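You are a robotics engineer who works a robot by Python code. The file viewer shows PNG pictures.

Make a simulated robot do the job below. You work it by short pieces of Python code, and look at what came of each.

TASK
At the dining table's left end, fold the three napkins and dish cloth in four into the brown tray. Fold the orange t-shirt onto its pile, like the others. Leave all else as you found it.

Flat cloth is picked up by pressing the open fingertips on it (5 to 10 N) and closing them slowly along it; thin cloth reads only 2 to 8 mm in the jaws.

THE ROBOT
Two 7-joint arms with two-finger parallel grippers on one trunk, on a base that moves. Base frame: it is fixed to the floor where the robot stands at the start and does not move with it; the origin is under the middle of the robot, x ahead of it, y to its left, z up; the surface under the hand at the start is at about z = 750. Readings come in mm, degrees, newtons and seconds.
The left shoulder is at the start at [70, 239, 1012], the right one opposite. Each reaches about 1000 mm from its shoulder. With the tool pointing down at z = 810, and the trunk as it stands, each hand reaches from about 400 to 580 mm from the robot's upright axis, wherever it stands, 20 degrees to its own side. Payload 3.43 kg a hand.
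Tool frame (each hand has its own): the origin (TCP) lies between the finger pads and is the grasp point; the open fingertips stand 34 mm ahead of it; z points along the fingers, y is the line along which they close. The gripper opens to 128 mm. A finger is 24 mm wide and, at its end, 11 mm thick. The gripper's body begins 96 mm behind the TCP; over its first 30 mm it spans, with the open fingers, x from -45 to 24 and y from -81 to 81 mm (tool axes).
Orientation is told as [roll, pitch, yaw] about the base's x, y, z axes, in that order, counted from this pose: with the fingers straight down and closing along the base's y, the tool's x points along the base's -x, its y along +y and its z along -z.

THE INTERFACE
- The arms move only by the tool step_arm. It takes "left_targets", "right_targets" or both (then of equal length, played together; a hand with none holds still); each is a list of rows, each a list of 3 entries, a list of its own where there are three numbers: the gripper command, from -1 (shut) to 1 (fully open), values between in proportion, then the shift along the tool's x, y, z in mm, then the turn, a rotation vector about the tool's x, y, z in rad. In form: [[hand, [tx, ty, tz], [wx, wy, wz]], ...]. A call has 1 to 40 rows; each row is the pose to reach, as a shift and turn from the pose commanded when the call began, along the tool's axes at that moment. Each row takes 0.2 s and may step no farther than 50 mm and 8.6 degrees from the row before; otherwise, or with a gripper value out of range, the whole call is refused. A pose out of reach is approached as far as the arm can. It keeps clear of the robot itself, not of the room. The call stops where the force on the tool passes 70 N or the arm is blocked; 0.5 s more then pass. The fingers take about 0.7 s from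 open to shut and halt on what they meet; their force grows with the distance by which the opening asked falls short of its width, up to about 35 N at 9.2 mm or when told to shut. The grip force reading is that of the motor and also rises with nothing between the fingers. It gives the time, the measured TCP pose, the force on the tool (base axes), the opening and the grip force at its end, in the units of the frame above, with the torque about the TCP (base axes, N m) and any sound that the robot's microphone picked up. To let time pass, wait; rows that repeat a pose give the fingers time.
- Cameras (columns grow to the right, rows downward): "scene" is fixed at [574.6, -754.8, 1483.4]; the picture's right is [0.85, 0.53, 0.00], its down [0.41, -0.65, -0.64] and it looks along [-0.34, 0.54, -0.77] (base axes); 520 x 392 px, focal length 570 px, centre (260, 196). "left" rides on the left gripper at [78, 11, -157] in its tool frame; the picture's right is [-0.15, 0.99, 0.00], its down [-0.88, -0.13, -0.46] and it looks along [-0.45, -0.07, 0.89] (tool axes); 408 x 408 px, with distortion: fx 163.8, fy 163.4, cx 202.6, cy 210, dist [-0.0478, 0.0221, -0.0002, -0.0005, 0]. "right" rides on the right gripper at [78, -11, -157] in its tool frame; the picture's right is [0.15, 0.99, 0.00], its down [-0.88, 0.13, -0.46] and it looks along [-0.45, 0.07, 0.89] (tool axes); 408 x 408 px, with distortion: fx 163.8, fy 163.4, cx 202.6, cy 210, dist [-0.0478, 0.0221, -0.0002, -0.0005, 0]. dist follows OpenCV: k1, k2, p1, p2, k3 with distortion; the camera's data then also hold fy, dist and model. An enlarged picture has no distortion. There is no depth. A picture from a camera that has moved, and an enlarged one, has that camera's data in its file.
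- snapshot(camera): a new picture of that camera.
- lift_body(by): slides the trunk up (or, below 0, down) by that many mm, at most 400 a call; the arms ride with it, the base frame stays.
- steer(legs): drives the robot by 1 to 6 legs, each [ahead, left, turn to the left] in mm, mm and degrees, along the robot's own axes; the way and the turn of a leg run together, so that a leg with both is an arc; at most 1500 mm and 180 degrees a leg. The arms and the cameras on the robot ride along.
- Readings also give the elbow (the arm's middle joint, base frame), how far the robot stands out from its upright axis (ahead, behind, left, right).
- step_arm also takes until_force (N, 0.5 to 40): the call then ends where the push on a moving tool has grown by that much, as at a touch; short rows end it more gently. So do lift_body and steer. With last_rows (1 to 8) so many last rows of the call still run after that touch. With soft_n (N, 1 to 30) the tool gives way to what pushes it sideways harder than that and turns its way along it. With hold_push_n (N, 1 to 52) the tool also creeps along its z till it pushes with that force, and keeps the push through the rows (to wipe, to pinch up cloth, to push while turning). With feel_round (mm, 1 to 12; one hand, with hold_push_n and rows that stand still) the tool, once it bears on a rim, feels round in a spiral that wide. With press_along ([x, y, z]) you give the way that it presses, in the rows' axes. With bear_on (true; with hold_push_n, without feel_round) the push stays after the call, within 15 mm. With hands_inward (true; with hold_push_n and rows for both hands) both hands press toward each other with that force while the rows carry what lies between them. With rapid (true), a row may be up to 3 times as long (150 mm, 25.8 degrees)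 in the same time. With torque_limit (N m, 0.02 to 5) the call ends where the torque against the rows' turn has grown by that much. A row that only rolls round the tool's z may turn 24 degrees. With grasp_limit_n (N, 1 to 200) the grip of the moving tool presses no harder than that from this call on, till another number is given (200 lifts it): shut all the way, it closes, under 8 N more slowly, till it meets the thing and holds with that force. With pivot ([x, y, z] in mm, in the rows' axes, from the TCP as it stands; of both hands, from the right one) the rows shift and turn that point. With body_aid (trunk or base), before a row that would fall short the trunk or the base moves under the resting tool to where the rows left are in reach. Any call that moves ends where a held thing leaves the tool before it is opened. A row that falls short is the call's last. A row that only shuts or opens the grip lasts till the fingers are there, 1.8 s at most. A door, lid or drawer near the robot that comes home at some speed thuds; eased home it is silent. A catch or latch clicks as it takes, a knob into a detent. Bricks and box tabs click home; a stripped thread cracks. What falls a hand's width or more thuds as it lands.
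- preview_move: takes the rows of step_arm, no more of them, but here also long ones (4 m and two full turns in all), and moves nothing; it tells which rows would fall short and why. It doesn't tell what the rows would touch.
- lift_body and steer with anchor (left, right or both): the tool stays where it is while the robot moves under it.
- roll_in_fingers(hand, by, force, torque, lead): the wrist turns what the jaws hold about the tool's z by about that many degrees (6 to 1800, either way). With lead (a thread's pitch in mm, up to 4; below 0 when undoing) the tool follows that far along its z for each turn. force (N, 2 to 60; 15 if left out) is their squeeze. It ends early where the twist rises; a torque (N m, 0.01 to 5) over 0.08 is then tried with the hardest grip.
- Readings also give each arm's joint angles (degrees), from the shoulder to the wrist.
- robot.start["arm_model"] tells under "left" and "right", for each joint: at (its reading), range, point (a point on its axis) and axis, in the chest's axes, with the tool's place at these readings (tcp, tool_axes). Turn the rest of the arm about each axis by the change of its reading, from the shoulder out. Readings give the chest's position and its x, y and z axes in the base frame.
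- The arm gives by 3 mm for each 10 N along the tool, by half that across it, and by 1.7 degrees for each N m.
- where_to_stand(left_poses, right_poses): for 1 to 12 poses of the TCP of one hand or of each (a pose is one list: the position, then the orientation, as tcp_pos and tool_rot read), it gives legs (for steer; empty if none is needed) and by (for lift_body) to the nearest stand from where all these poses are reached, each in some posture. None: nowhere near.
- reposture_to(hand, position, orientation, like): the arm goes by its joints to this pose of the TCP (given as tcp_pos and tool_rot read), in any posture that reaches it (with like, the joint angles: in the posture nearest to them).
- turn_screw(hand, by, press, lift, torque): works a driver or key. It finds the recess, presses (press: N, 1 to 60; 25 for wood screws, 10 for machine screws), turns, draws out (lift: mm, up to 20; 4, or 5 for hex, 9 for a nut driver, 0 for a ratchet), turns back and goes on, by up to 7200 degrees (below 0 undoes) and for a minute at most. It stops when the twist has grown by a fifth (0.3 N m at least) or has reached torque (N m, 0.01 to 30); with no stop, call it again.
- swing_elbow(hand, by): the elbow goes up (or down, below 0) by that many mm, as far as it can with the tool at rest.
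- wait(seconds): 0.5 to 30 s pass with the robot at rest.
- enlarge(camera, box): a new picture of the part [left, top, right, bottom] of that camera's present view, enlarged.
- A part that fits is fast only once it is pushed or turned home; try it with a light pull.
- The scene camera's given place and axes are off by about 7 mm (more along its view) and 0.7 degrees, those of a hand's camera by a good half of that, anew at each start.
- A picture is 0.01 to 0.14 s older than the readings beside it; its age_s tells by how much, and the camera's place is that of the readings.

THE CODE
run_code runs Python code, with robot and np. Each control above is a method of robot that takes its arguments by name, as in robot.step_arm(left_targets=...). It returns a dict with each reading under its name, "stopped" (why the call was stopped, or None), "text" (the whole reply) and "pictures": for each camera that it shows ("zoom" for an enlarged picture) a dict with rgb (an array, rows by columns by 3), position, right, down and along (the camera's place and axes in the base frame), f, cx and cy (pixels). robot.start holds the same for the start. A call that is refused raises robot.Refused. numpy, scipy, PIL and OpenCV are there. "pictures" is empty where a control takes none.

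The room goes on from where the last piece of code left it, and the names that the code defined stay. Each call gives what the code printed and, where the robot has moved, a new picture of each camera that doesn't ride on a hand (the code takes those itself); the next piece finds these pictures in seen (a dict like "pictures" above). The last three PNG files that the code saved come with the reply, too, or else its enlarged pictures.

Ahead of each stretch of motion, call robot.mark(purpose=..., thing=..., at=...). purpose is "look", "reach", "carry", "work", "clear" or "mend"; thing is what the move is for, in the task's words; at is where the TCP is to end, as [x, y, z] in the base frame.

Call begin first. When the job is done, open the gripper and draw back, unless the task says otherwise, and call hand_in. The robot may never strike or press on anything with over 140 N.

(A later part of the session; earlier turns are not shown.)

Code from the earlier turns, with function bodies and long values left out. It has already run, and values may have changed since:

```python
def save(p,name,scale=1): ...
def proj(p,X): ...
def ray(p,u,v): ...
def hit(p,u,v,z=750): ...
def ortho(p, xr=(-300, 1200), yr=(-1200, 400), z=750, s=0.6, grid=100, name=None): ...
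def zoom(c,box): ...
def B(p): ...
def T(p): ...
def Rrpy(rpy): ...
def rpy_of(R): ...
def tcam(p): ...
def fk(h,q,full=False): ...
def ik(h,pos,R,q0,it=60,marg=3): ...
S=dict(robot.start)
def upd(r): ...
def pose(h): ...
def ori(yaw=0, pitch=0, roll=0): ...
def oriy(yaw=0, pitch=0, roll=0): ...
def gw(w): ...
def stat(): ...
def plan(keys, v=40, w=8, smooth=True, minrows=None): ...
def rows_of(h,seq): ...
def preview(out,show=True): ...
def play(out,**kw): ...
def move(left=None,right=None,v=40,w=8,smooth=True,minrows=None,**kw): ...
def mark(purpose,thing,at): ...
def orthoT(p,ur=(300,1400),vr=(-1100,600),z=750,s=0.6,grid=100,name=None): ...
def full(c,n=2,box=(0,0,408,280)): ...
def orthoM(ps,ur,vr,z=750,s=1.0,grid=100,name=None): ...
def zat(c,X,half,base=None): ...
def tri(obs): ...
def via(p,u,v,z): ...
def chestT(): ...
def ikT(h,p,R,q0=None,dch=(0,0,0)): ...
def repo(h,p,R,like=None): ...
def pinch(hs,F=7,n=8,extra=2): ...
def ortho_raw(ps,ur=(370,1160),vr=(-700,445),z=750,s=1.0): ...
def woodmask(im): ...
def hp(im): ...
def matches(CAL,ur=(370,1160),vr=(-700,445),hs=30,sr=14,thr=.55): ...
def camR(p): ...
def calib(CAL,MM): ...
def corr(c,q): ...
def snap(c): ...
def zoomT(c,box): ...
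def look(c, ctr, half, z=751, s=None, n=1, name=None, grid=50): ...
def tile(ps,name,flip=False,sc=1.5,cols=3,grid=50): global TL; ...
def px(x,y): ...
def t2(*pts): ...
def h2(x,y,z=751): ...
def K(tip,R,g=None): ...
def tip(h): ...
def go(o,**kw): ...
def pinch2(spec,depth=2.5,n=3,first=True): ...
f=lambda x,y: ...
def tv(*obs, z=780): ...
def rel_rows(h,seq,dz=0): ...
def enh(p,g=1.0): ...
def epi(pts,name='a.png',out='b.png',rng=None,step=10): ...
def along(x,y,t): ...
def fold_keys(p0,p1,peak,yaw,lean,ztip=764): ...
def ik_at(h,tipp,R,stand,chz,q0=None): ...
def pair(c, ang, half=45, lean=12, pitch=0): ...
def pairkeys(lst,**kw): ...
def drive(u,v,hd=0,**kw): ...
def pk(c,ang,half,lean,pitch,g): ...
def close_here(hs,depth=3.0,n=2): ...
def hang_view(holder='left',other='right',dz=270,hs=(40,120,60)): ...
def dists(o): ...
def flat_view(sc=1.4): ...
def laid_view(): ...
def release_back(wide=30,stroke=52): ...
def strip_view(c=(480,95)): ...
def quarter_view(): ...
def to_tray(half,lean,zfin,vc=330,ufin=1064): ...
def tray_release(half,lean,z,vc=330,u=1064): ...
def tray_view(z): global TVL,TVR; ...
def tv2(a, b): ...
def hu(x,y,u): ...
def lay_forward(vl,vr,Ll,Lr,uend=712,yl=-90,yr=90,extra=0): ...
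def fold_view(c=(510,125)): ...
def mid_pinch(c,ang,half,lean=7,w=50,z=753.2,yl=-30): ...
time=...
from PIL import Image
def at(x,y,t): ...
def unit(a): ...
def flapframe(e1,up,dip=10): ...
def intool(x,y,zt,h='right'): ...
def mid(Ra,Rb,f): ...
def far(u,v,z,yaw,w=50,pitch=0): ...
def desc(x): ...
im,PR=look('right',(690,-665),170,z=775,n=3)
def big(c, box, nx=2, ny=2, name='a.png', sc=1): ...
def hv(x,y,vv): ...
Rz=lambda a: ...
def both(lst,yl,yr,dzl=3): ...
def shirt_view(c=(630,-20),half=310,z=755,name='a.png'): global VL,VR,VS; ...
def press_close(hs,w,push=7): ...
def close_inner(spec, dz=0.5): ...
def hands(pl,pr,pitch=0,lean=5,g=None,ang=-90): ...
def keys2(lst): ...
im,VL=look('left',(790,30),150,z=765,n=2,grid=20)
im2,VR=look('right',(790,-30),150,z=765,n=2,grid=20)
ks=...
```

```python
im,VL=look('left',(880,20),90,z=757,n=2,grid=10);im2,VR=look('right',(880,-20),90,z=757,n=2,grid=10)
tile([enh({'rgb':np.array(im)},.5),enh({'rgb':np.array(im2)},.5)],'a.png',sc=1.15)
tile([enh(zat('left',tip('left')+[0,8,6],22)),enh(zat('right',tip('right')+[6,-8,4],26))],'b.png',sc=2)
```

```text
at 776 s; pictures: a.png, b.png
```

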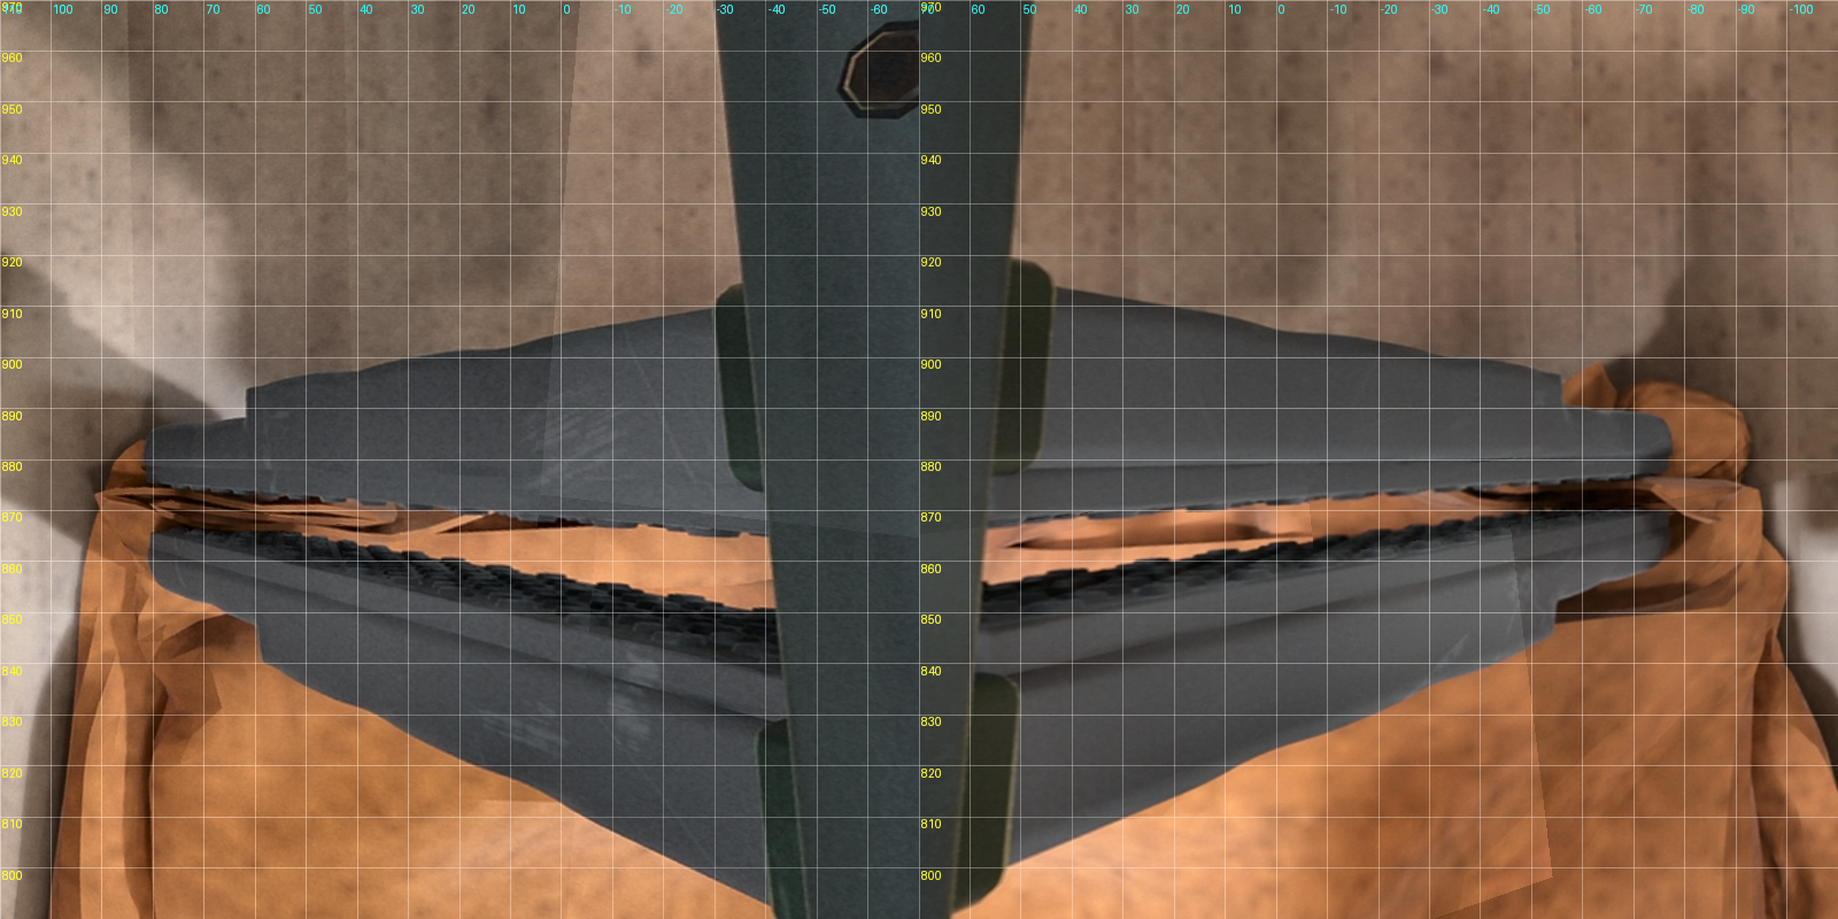

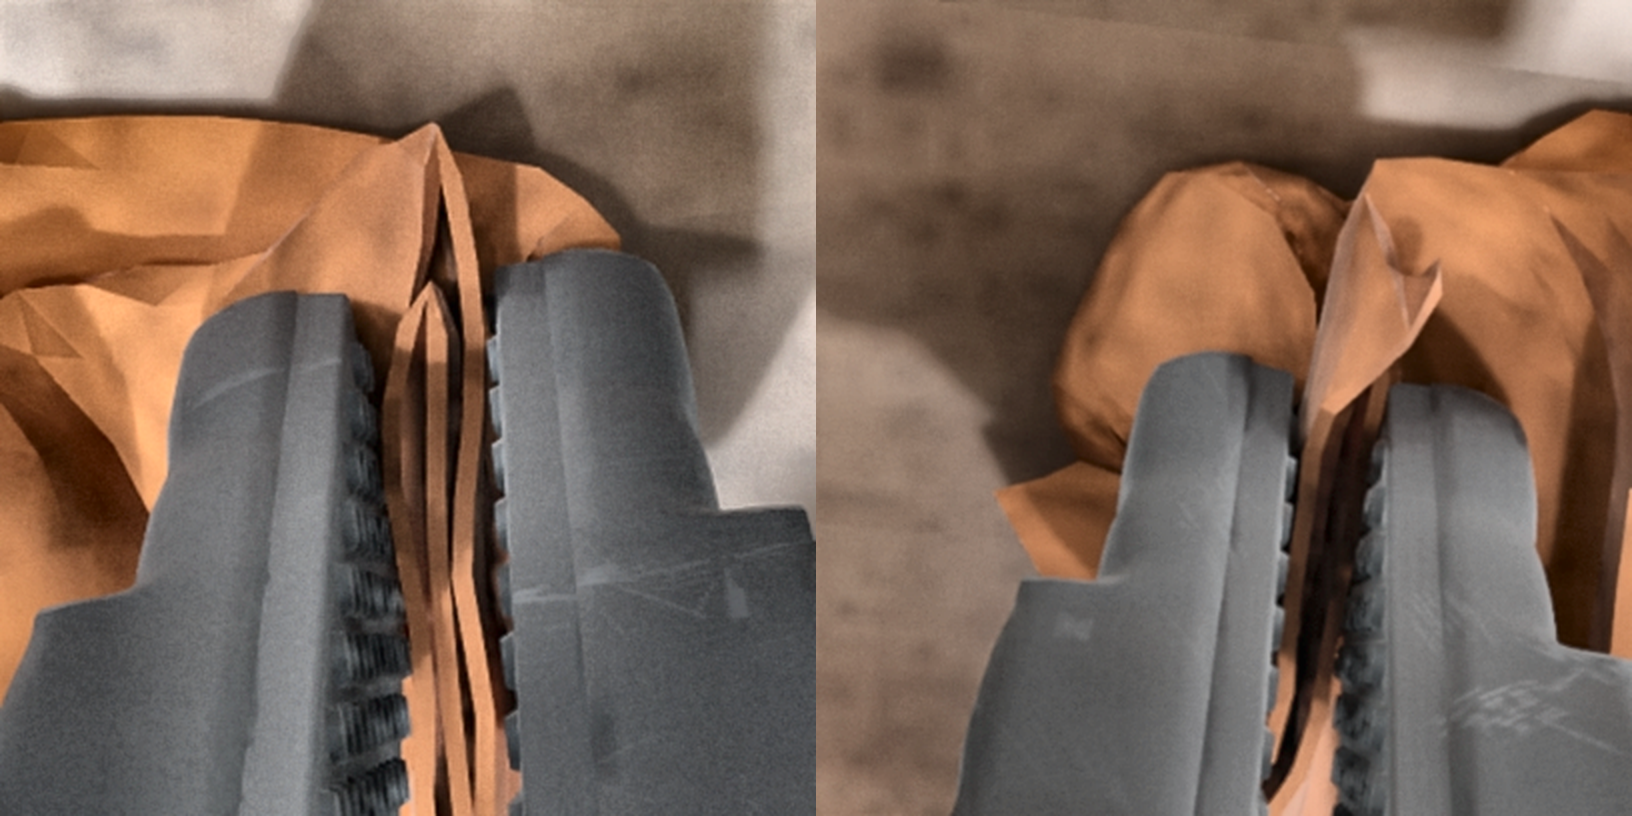

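```python
def nearkey(un,vv,zn,w,p,g=None):
    # near fingertips' inner edges at un (pair), vv (pair), height zn; opening w, pitch -p
    c=np.array([np.cos(np.radians(p)),0,-np.sin(np.radians(p))])*w/2
    return hands(np.array([un[0],vv[0],zn])+c,np.array([un[1],vv[1],zn])+c,-p,5,gw(w) if g is None else g)
mark('mend','orange t-shirt',[882,70,788])
vv=(67,-66);un=(854,859)
ks=[nearkey((867,872),vv,766,9,5,-1),nearkey((864,869),vv,774,26,6),nearkey(un,vv,776,51,7.5),nearkey(un,vv,770,51,7.5),nearkey(un,vv,754.5,51,7.5)]
go(plan(keys2(ks),v=[10,12,12,10,6],smooth=False,minrows=[1,1,2,1,1]));stat()
print(S['left_torque'],S['right_torque'])
tile([enh(zat('left',tip('left')+[0,0,0],50)),enh(zat('right',tip('right')+[0,0,0],50))],'a.png',sc=2)
```

```text
left tcp [880.  71. 788.] tip [876.  68. 755.] rpy [ -7.  -4. -89.] w 50.4 gf 0.0 F [-2.6  4.5 19.2] q [74, 21, -113, 70, 95, -59, -42] elb [ 713.  297. 1203.]
right tcp [886. -69. 789.] tip [881. -67. 755.] rpy [ 8. -5. 89.] w 51.0 gf 0.1 F [-3.4 -3.9 22.9] q [71, 5, -109, 57, 95, -63, -38] elb [ 723. -318. 1180.]
robot [254. -70.] -0.2 chest z 1328.3 t 777.8 stopped None
[-0.08, -0.32, 0.06] [-0.31, 0.01, -0.05]
at 778 s; pictures: scene, a.png
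```

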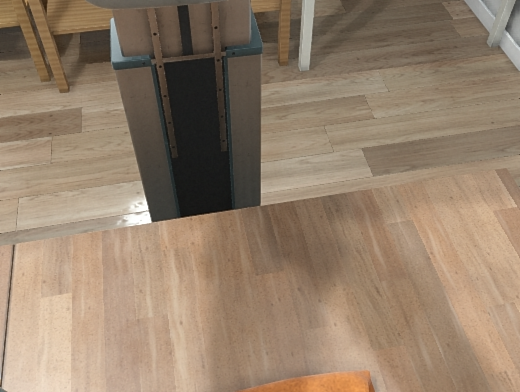

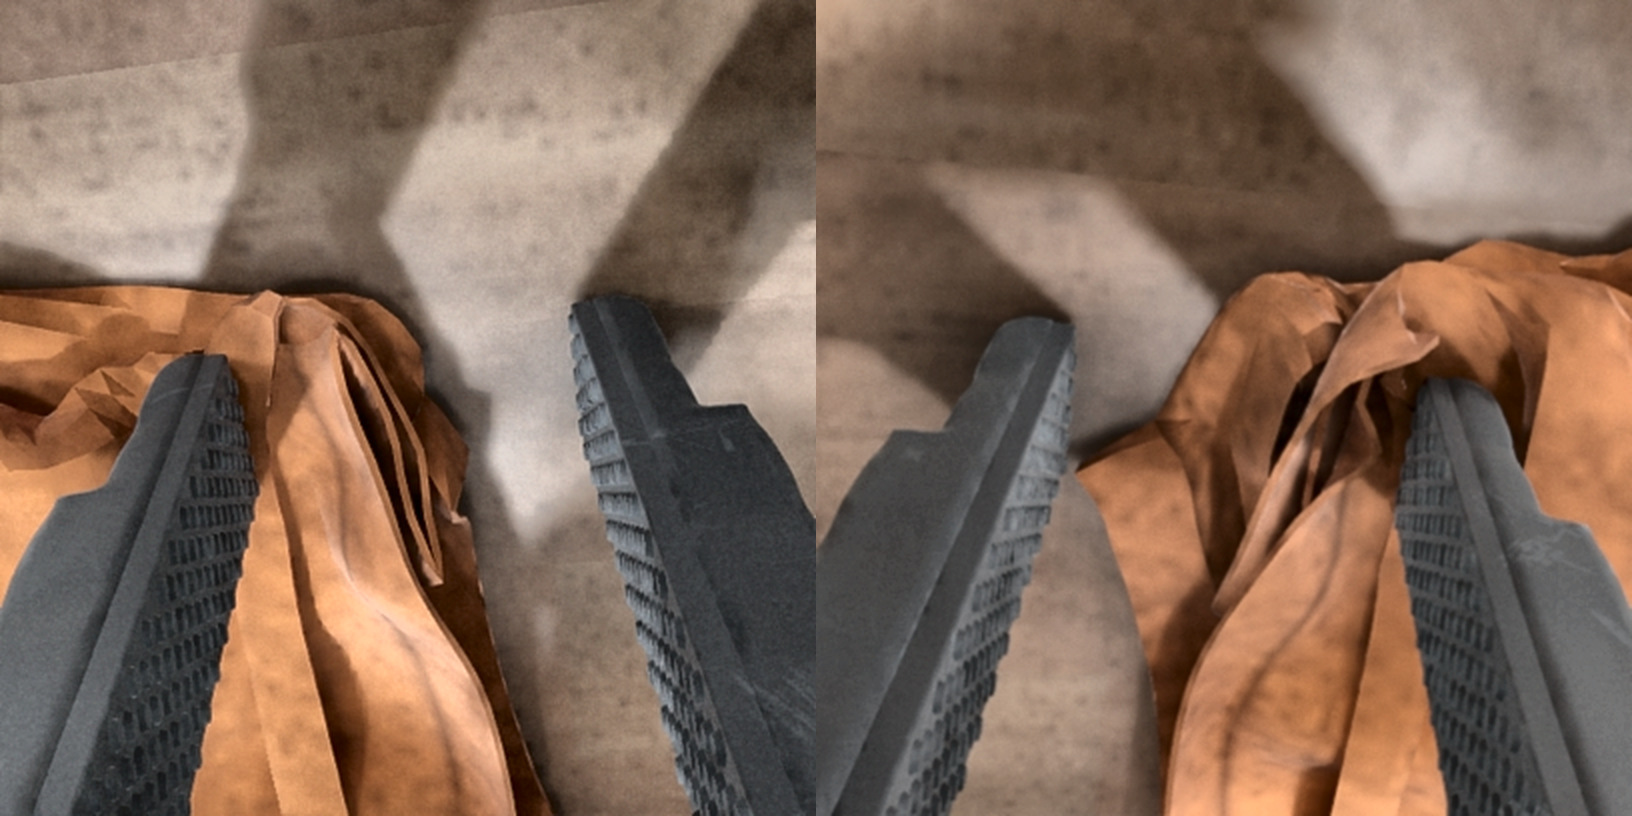

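```python
mark('mend','orange t-shirt',[870,70,788])
un=(852,857)
ks=[nearkey(un,vv,756.3,42,8.6),nearkey(un,vv,756.3,33,10.5),nearkey(un,vv,756.3,25,13),nearkey(un,vv,756.3,18,16),nearkey(un,vv,756.5,12,17,-1),nearkey(un,vv,756.5,10,17,-1)]
go(plan(keys2(ks),v=10,smooth=False,minrows=[1,1,1,1,1,1]));stat()
tile([enh(zat('left',tip('left')+[0,0,0],42)),enh(zat('right',tip('right')+[0,0,0],42))],'a.png',sc=2)
```

```text
left tcp [872.  70. 787.] tip [862.  66. 755.] rpy [-17.  -5. -89.] w 6.6 gf 16.7 F [ 6.4  0.8 17.5] q [72, 18, -111, 60, 105, -68, -52] elb [ 716.  274. 1190.]
right tcp [876. -68. 788.] tip [866. -65. 756.] rpy [17. -5. 88.] w 7.5 gf 32.3 F [ 6.  -0.2 23.2] q [69, 2, -105, 46, 102, -72, -47] elb [ 718. -293. 1165.]
robot [254. -70.] -0.2 chest z 1328.1 t 779.6 stopped None
at 780 s; pictures: scene, a.png
```

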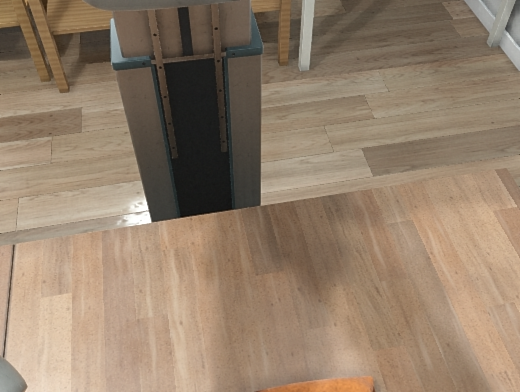

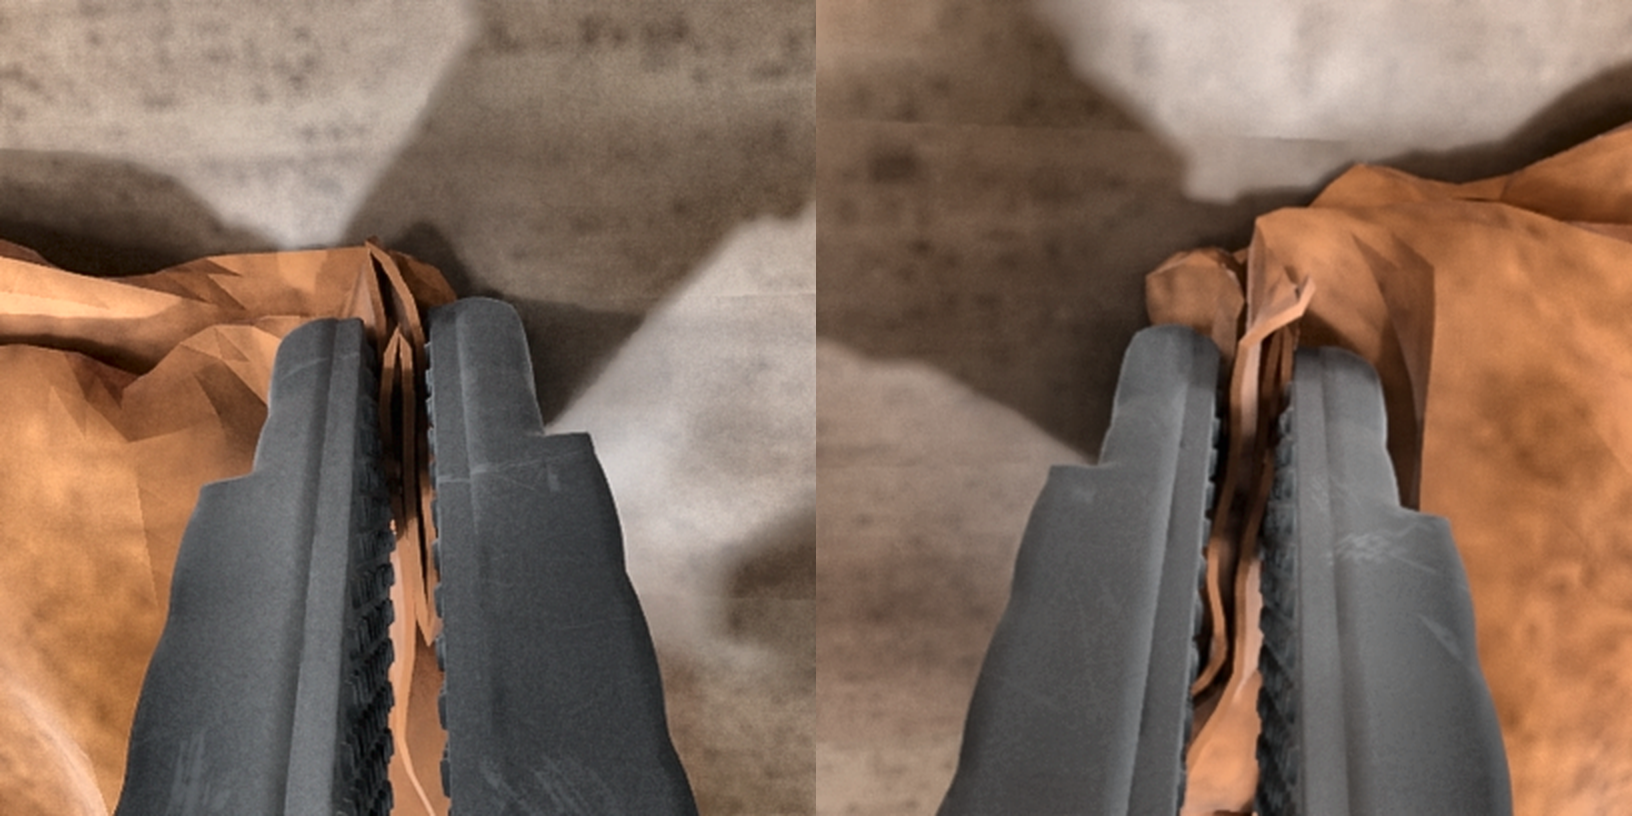

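```python
mark('carry','orange t-shirt',[860,68,834])
go(plan(keys2([hands([860,66,772],[864,-65,772],-14,5,-1),hands([852,66,802],[856,-65,802],-6,5,-1)]),v=[8,12]));stat()
tile([enh(zat('left',tip('left')+[0,0,-20],55)),enh(zat('right',tip('right')+[0,0,-20],55))],'a.png',sc=2)
```

```text
short left 9.5
short right 12.1
left tcp [850.  69. 828.] tip [847.  66. 794.] rpy [ -6.  -5. -89.] w 4.5 gf 34.9 F [ 0.3  0.6 -0.8] q [79, 26, -115, 84, 91, -58, -32] elb [ 710.  331. 1238.]
right tcp [854. -68. 825.] tip [851. -65. 791.] rpy [ 6. -5. 89.] w 6.0 gf 26.0 F [-0.8 -0.4 -0.2] q [76, 10, -111, 74, 91, -62, -26] elb [ 732. -355. 1214.]
robot [254. -70.] -0.2 chest z 1328.4 t 781.8 stopped None
at 782 s; pictures: scene, a.png
```

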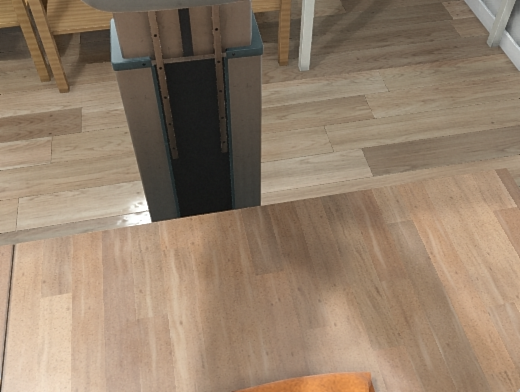

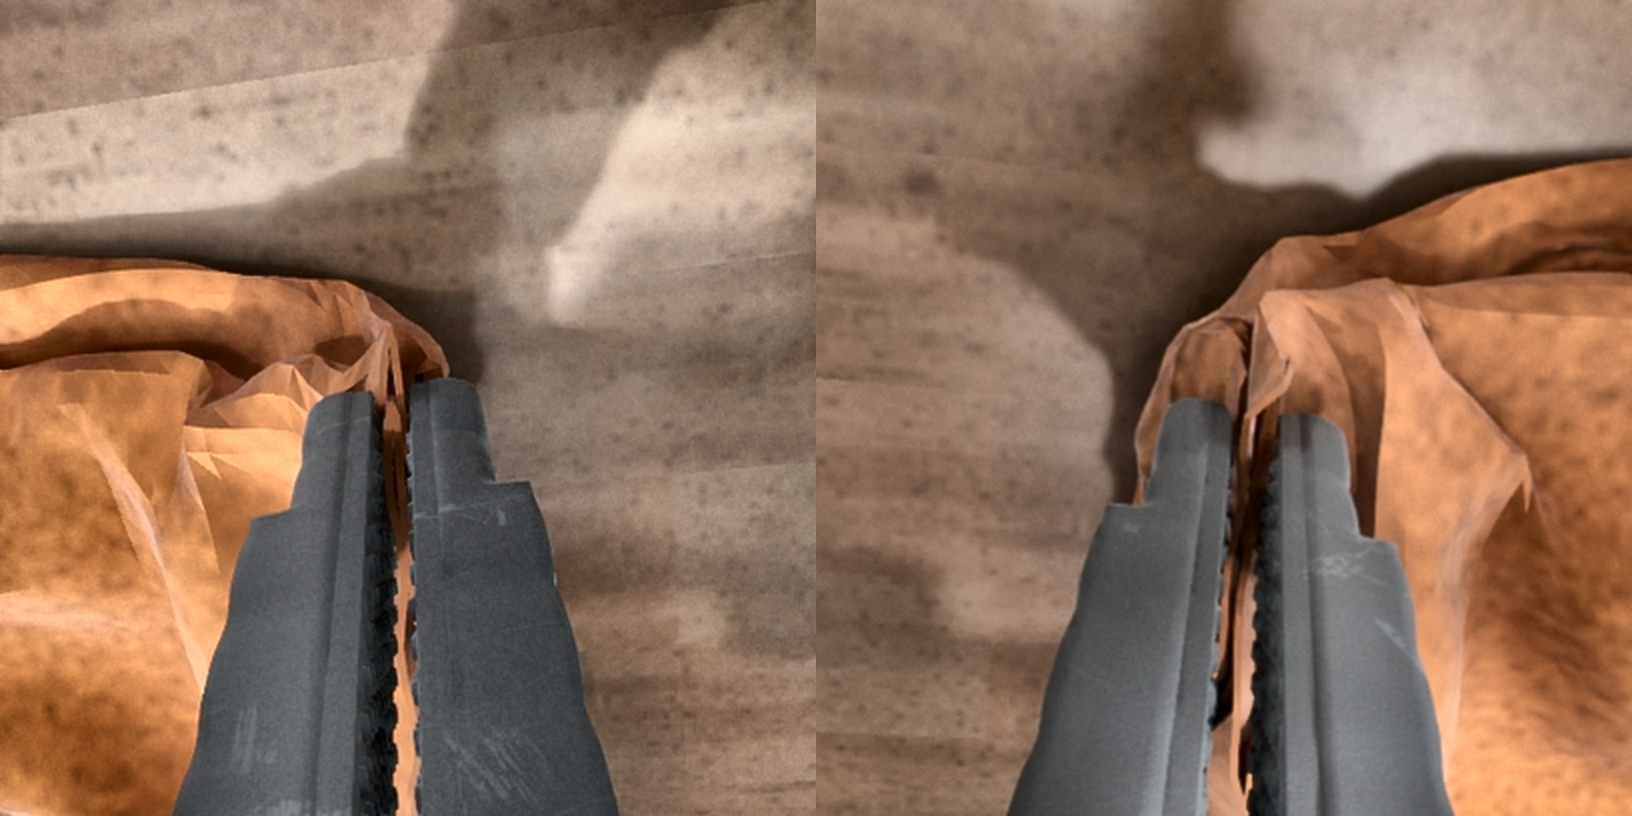

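```python
mark('carry','orange t-shirt',[700,68,1054])
go(plan(keys2([hands([825,66,860],[829,-65,860],0,5,-1)]),v=[18]));stat()
tile([enh(zat('left',tip('left')+[0,0,-50],60)),enh(zat('right',tip('right')+[0,0,-50],60))],'b.png',sc=2)
```

```text
left tcp [825.  69. 893.] tip [825.  66. 860.] rpy [ -0.  -5. -90.] w 4.5 gf 35.2 F [-0.1  0.6 -1. ] q [86, 31, -116, 101, 82, -58, -18] elb [ 704.  363. 1289.]
right tcp [829. -69. 893.] tip [829. -66. 860.] rpy [ 0. -5. 90.] w 5.7 gf 26.5 F [-1.3 -0.2 -0.3] q [84, 14, -113, 92, 84, -61, -10] elb [ 740. -385. 1271.]
robot [254. -70.] -0.2 chest z 1327.6 t 783.7 stopped None
at 784 s; pictures: scene, b.png
```

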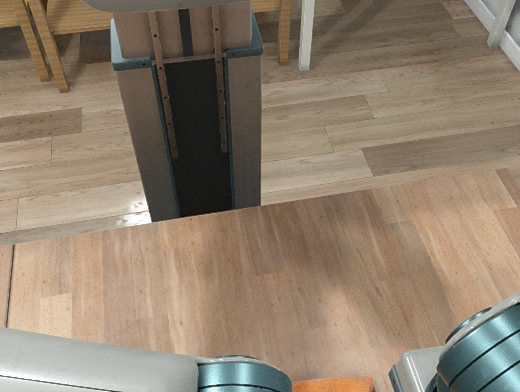

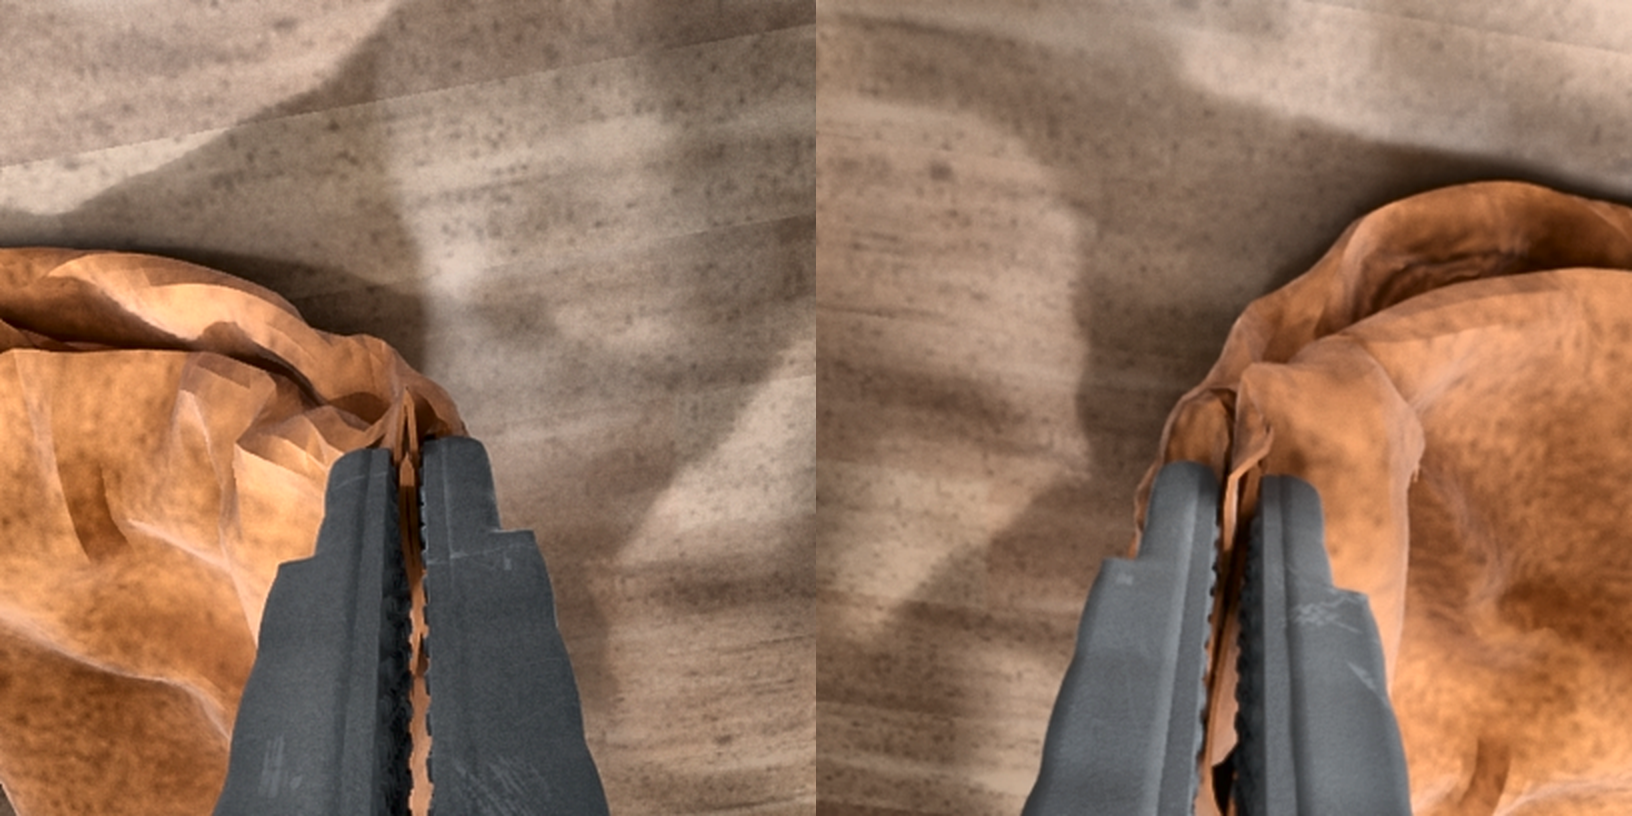

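```python
go(plan(keys2([hands([770,66,945],[774,-65,945],0,5,-1),hands([700,66,1045],[704,-65,1045],0,5,-1)]),v=[22,22]));stat();time.sleep(1)
tile([enh(zat('left',tip('left')+[0,0,-110],60)),enh(zat('scene',[700,0,960],110),.6),enh(zat('right',tip('right')+[0,0,-110],60))],'a.png',sc=1.41)
tile([enh(snap('left')),enh(snap('right'))],'b.png',sc=2)
```

```text
left tcp [ 699.   70. 1078.] tip [ 699.   67. 1044.] rpy [  0.  -5. -90.] w 4.5 gf 35.1 F [ 0.6  0.4 -0.8] q [105, 39, -111, 132, 91, -69, 1] elb [ 666.  413. 1409.]
right tcp [ 703.  -68. 1078.] tip [ 703.  -65. 1045.] rpy [ 0. -5. 90.] w 5.7 gf 26.1 F [-0.6 -0.5  0.3] q [102, 18, -105, 122, 92, -70, 12] elb [ 731. -414. 1403.]
robot [254. -70.] -0.2 chest z 1327.4 t 786.8 stopped None
at 789 s; pictures: scene, a.png, b.png
```

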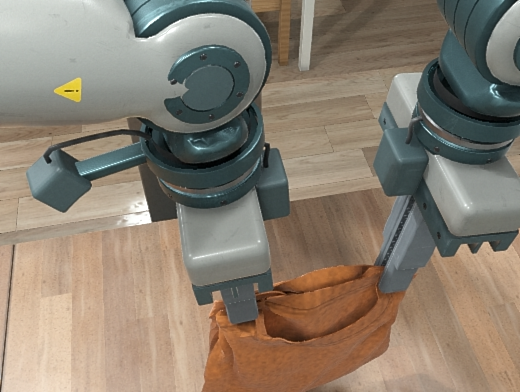

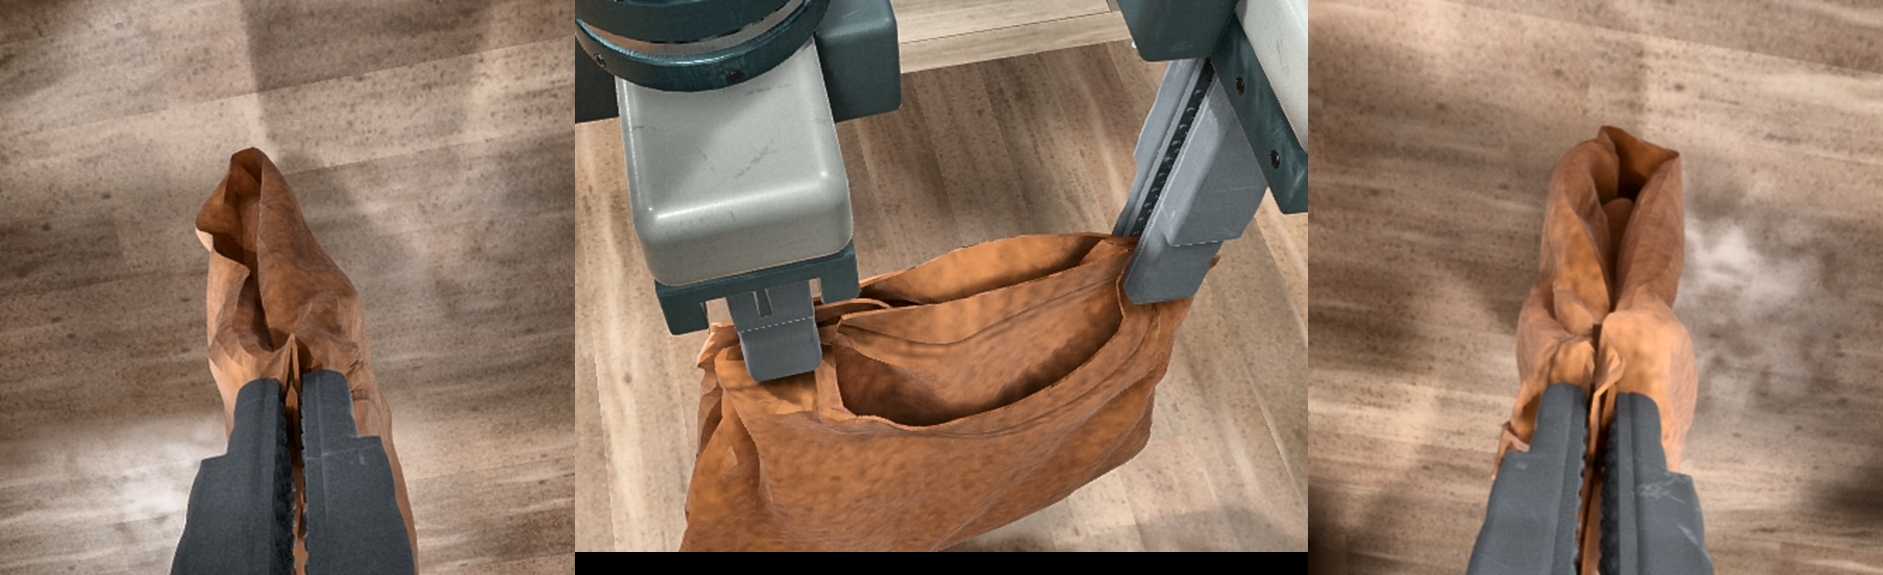

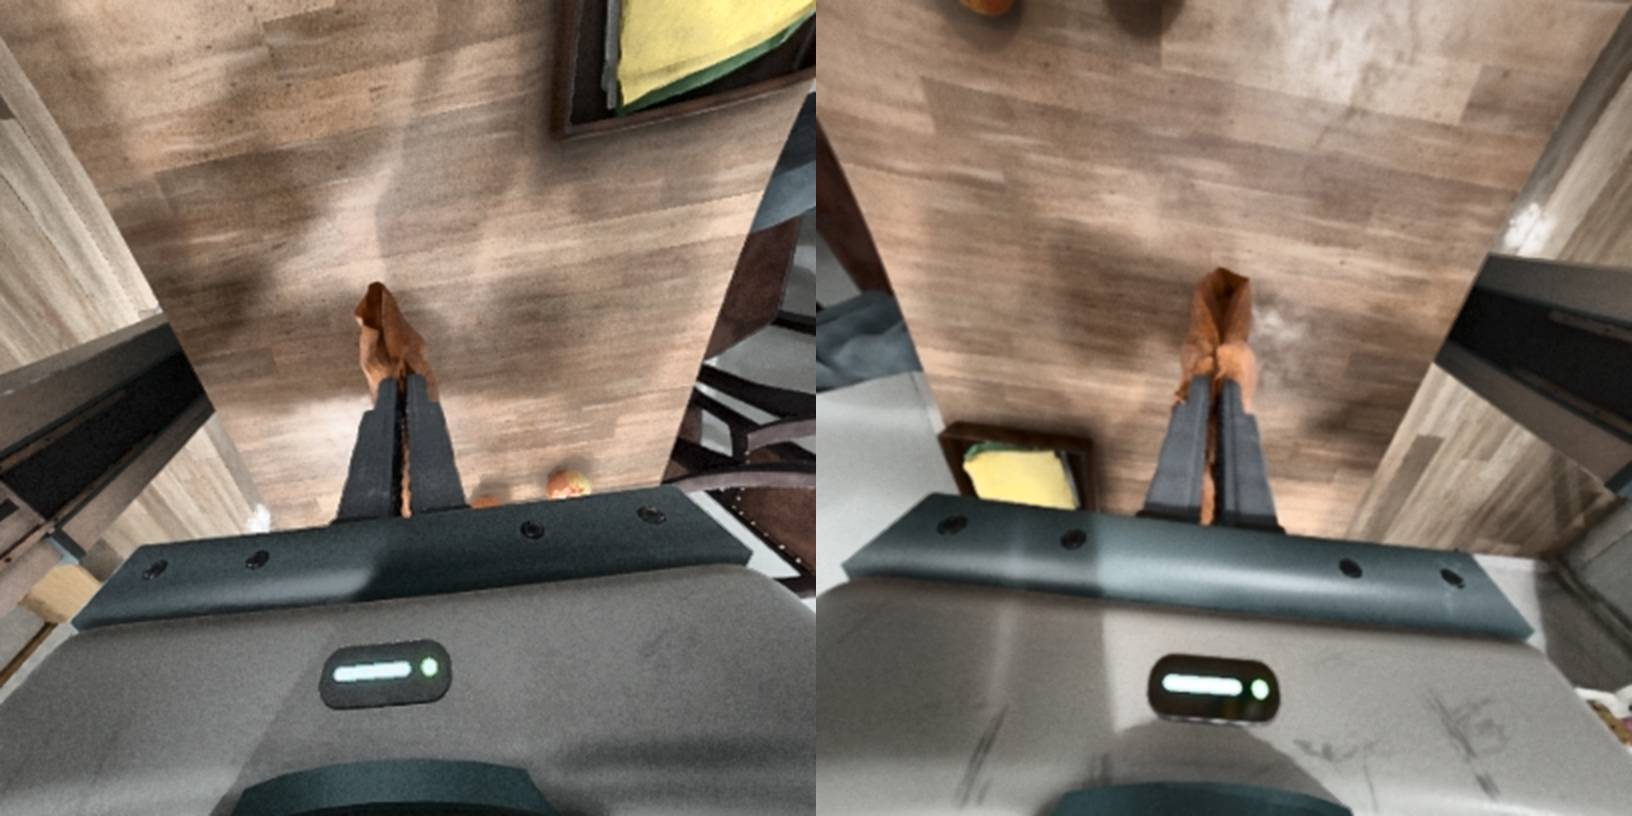

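```python
def pair2(c,ang,pitch=0,g=-1,half=66,lean=5):
    d=np.array([np.cos(np.radians(ang)),np.sin(np.radians(ang)),0]);c=np.array(c,float)
    return hands(c-half*d,c+half*d,pitch,lean,g,ang)
mark('carry','orange t-shirt',[745,-90,1104])
o=plan(keys2([pair2([715,-30,1060],-120),pair2([735,-70,1070],-155),pair2([745,-90,1070],-187)]),v=20,w=6);go(o);stat();time.sleep(1)
tile([enh(snap('left')),enh(snap('right'))],'b.png',sc=2)
```

```text
left tcp [ 814.  -99. 1105.] tip [ 811.  -99. 1071.] rpy [  0.  -5. 173.] w 4.2 gf 35.4 F [ 0.   0.9 -0.3] q [100, 11, -101, 94, 104, -82, -107] elb [ 743.  222. 1394.]
right tcp [ 677.  -82. 1104.] tip [ 680.  -82. 1070.] rpy [ 0. -5. -7.] w 5.4 gf 23.8 F [-1.1 -1.2  0.2] q [107, 15, -105, 128, 92, -74, 118] elb [ 727. -393. 1441.]
robot [254. -70.] -0.2 chest z 1327.1 t 793.0 stopped None
at 794 s; pictures: scene, b.png
```

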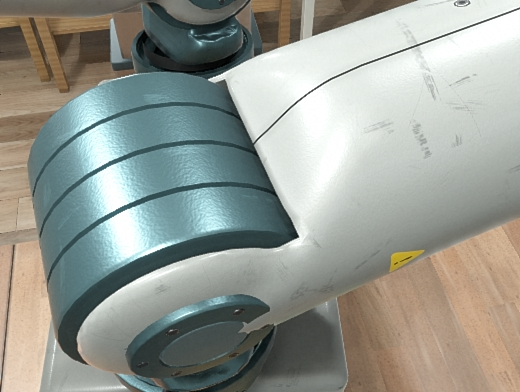

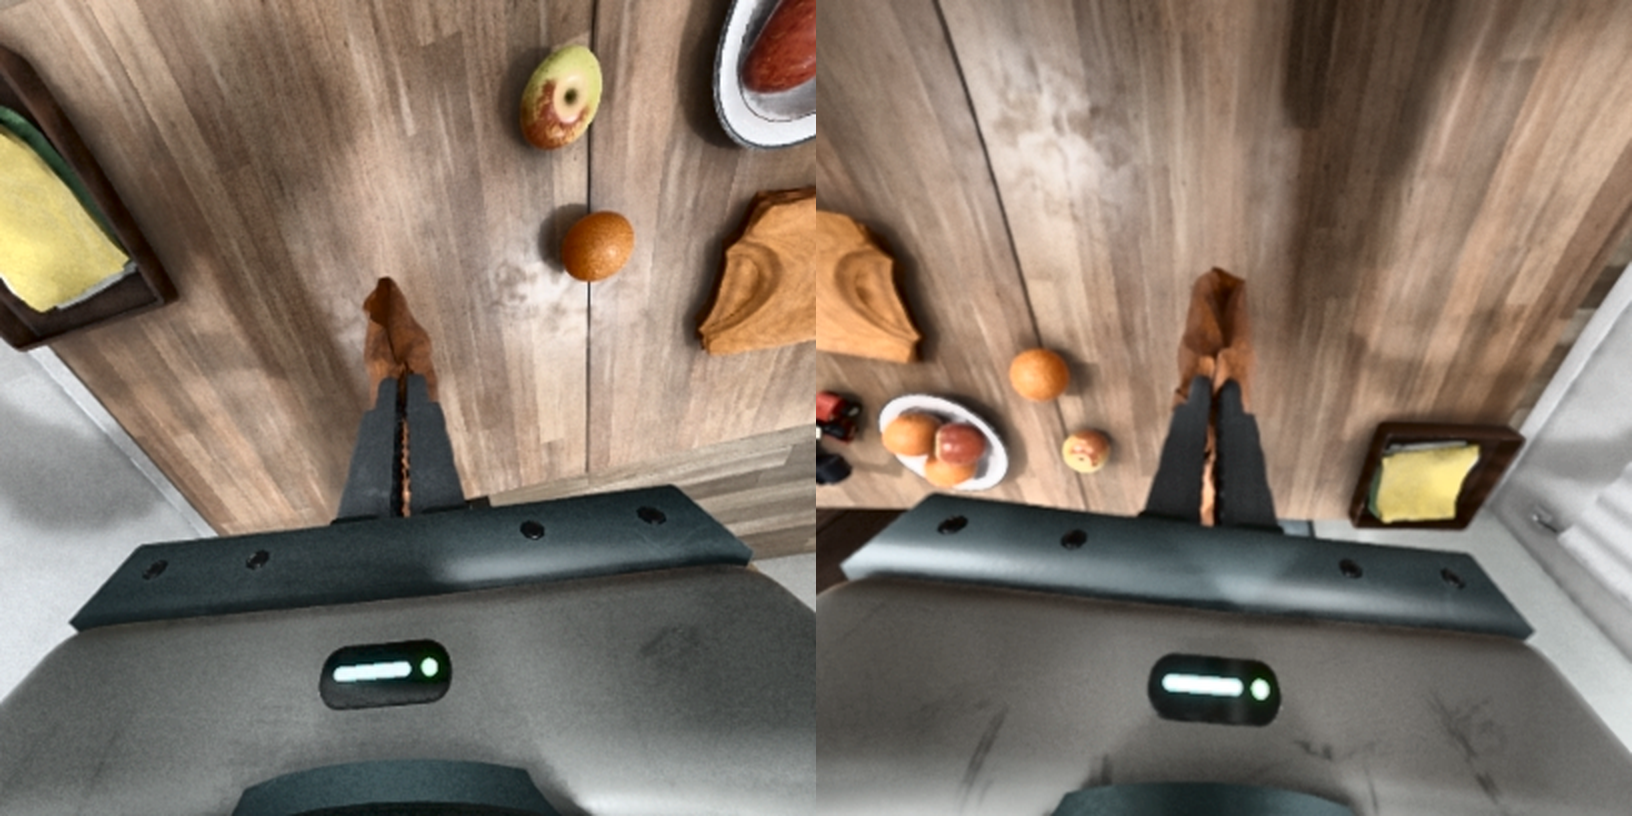

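```python
c=[705,-550,780]
PA=zat('left',c,50);PB=zat('right',c,50)
tile([enh(PA),enh(PB),enh(PR[0])],'a.png',sc=1.5)
```

```text
at 794 s; pictures: a.png
```

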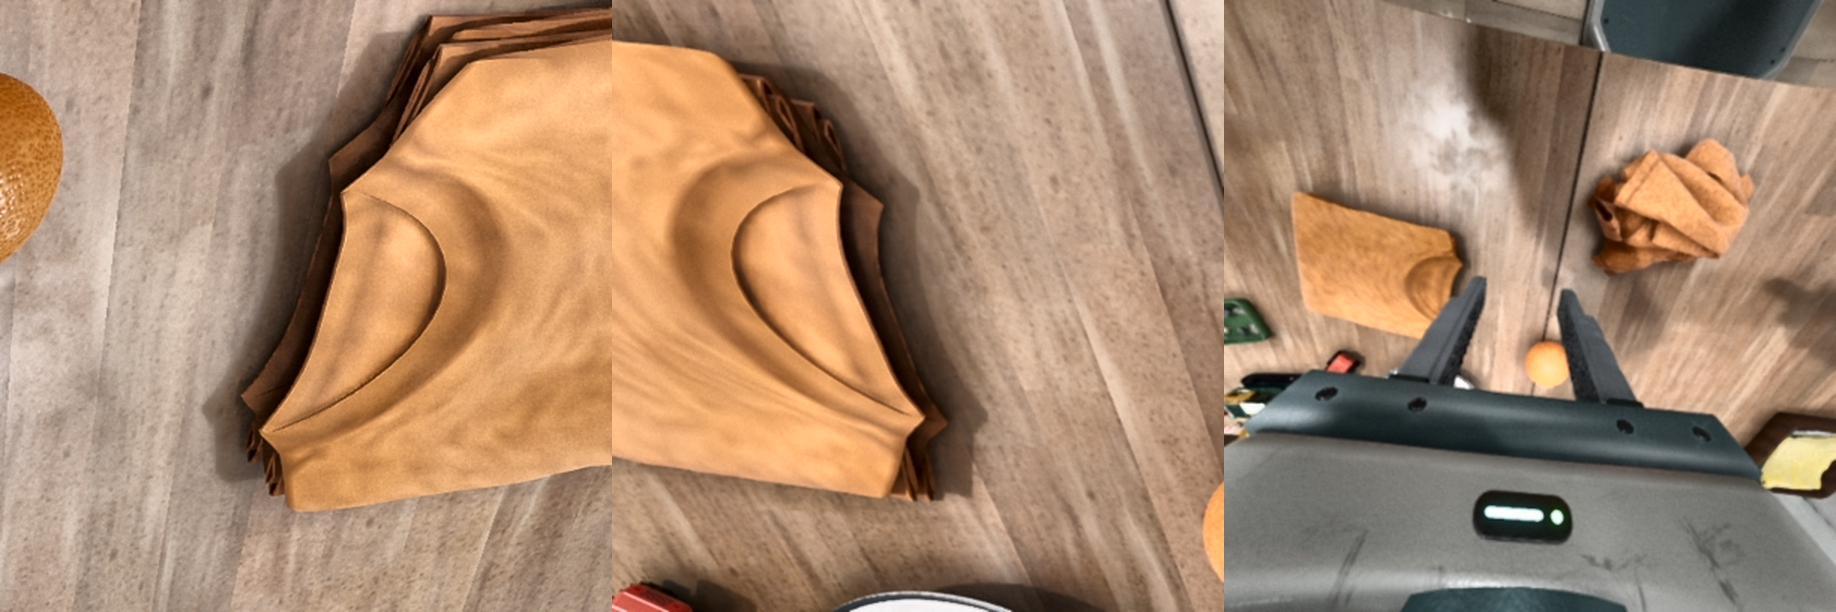

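```python
print('far neck',t2((342,193),(923,419)),'near neck',t2((261,431),(841,183)))
print('front collar',t2((444,262),(733,250)),'far corner',t2((470,62),(886,496)),'near corner',t2((293,510),(725,57)))
print('lower neck',t2((329,158),(946,425)),t2((242,400),(882,206)))
print('with old',t2((841,183),(1464,264)))
zp=t2((261,431),(841,183))[0][2]
im=orthoM(PR,(520,860),(-835,-495),zp,800/340,50,None);Image.fromarray(enh({'rgb':np.array(im)},.5)['rgb']).save('b.png')
```

```text
far neck (array([ 758.1, -532.1,  779.2]), [0.7, 0.7]) near neck (array([ 652.6, -521.5,  777. ]), [1.3, 1.3])
front collar (array([ 693.5, -639.3,  725. ]), [0.0, 0.0]) far corner (array([ 798.2, -565.9,  784.3]), [1.0, 1.0]) near corner (array([ 606.5, -542. ,  781.5]), [1.9, 1.9])
lower neck (array([ 768.4, -541.4,  758.3]), [0.4, 0.4]) (array([ 663.9, -522.3,  761.1]), [1.3, 1.3])
with old (array([ 650.6, -516.7,  779.2]), [1.8, 1.8])
at 794 s; pictures: b.png
```

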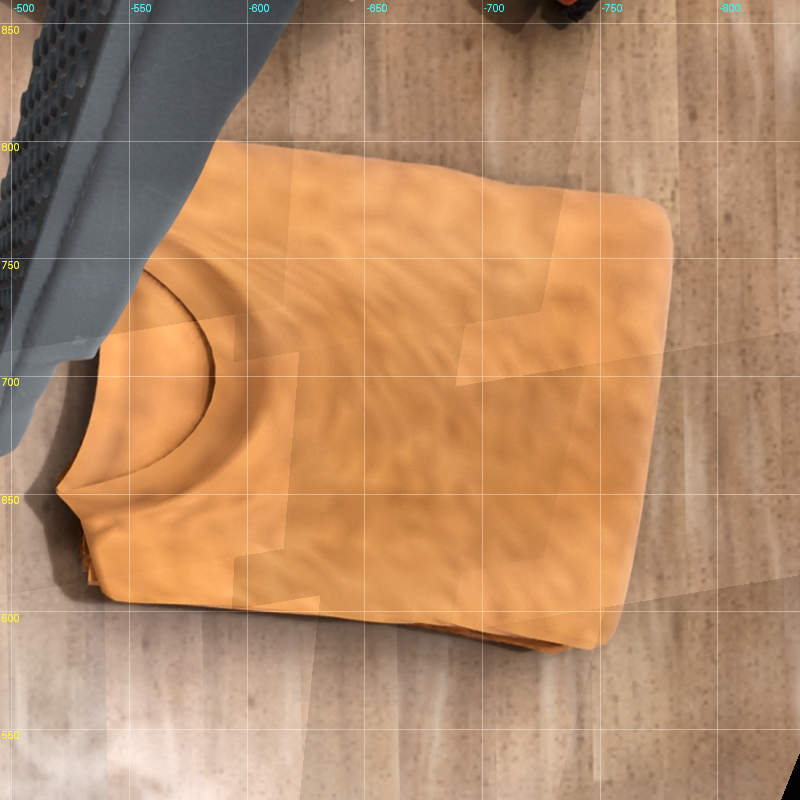

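```python
import inspect
stat()
```

```text
left tcp [ 814.  -99. 1105.] tip [ 811.  -99. 1071.] rpy [  0.  -5. 173.] w 4.2 gf 35.4 F [ 0.   0.9 -0.3] q [100, 11, -101, 94, 104, -82, -107] elb [ 743.  222. 1394.]
right tcp [ 677.  -82. 1104.] tip [ 680.  -82. 1070.] rpy [ 0. -5. -7.] w 5.4 gf 23.8 F [-1.1 -1.2  0.2] q [107, 15, -105, 128, 92, -74, 118] elb [ 727. -393. 1441.]
robot [254. -70.] -0.2 chest z 1327.1 t 793.0 stopped None
at 794 s; pictures: none, as the robot has not moved
```

```python
print([k for k in S.keys()])
for k in S:
    if 'stand' in k or 'out' in k: print(k,S[k])
ps=[snap('scene'),snap('left'),snap('right')]
tile(ps,'a.png',1.35)
print(type(PR), len(PR))
for p in (PR if isinstance(PR,list) else PR.values()):
    try: print(np.round(p['position']),p['rgb'].shape)
    except Exception as e: print(e)
```

```text
['stopped', 'text', 'clock', 'left_tcp_pos', 'left_tool_rot', 'left_force', 'left_torque', 'left_width', 'left_grip_force', 'left_joint angles', 'left_elbow', 'right_tcp_pos', 'right_tool_rot', 'right_force', 'right_torque', 'right_width', 'right_grip_force', 'right_joint angles', 'right_elbow', 'trunk travel left (down, up)', 'robot x, y, heading', 'stands out', 'chest position', 'chest axes', 'pictures', 'arm_model', "left joints allow a turn about the tool's z of", "right joints allow a turn about the tool's z of", 'stopped in row 5 (right hand)', 'left_mean force', 'right_mean force', 'stopped in row 5 (left hand)']
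stands out [680.0, 300.0, 360.0, 400.0]
left joints allow a turn about the tool's z of [60.0, -310.0]
right joints allow a turn about the tool's z of [50.0, -290.0]
Traceback (most recent call last):
  File "code244", line 5, in <module>
    tile(ps,'a.png',1.35)
    ~~~~^^^^^^^^^^^^^^^^^
  File "code22", line 10, in tile
    assert o.width<1900
           ^^^^^^^^^^^^
AssertionError
at 794 s; pictures: none, as the robot has not moved
```

```python
tile(ps[1:],'a.png',2.0)
tile(ps[:1],'b.png',2.0)
print(type(PR), len(PR))
for p in (PR if isinstance(PR,list) else PR.values()):
    try: print(np.round(p['position']),p['rgb'].shape)
    except Exception as e: print(e)
print(S['text'])
```

```text
<class 'list'> 10
[ 532. -437. 1146.] (408, 408, 3)
[ 532. -437. 1146.] (408, 408, 3)
[ 532. -437. 1146.] (408, 408, 3)
[ 532. -437. 1146.] (408, 408, 3)
[ 532. -437. 1146.] (408, 408, 3)
[ 532. -437. 1146.] (408, 408, 3)
[ 532. -437. 1146.] (408, 408, 3)
[ 532. -437. 1146.] (408, 408, 3)
[ 532. -437. 1146.] (408, 408, 3)
[ 532. -437. 1146.] (408, 408, 3)
clock: 793.0
left_tcp_pos: [484.2, -661.5, 1104.9]
left_tool_rot: [0.1, -4.9, 126.2]
left_force: [0.7, 0.6, -0.3]
left_torque: [-0.09, 0.14, 0.07]
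left_width: 4.2
left_grip_force: 35.4
left_joint angles: [99.8, 11.4, -101.0, 93.8, 103.6, -81.7, -106.8]
left_elbow: [670.0, -390.0, 1394.0]
right_tcp_pos: [403.0, -549.8, 1103.6]
right_tool_rot: [0.1, -5.3, -53.8]
right_force: [-1.6, 0.0, 0.2]
right_torque: [-0.03, -0.31, 0.1]
right_width: 5.4
right_grip_force: 23.8
right_joint angles: [106.8, 15.4, -105.0, 128.3, 91.5, -74.4, 118.1]
right_elbow: [210.0, -799.0, 1441.0]
left joints allow a turn about the tool's z of: [60.0, -310.0]
right joints allow a turn about the tool's z of: [50.0, -290.0]
trunk travel left (down, up): [-808.0, 132.0]
robot x, y, heading: [123.0, -232.9, -47.1]
stands out: [680.0, 300.0, 360.0, 400.0]
chest position: [125.1, -235.4, 1327.1]
chest axes: [[0.6821, -0.7312, -0.0046], [0.7313, 0.6821, 0.0002], [0.003, -0.0035, 1.0]]
at 794 s; pictures: a.png, b.png
```

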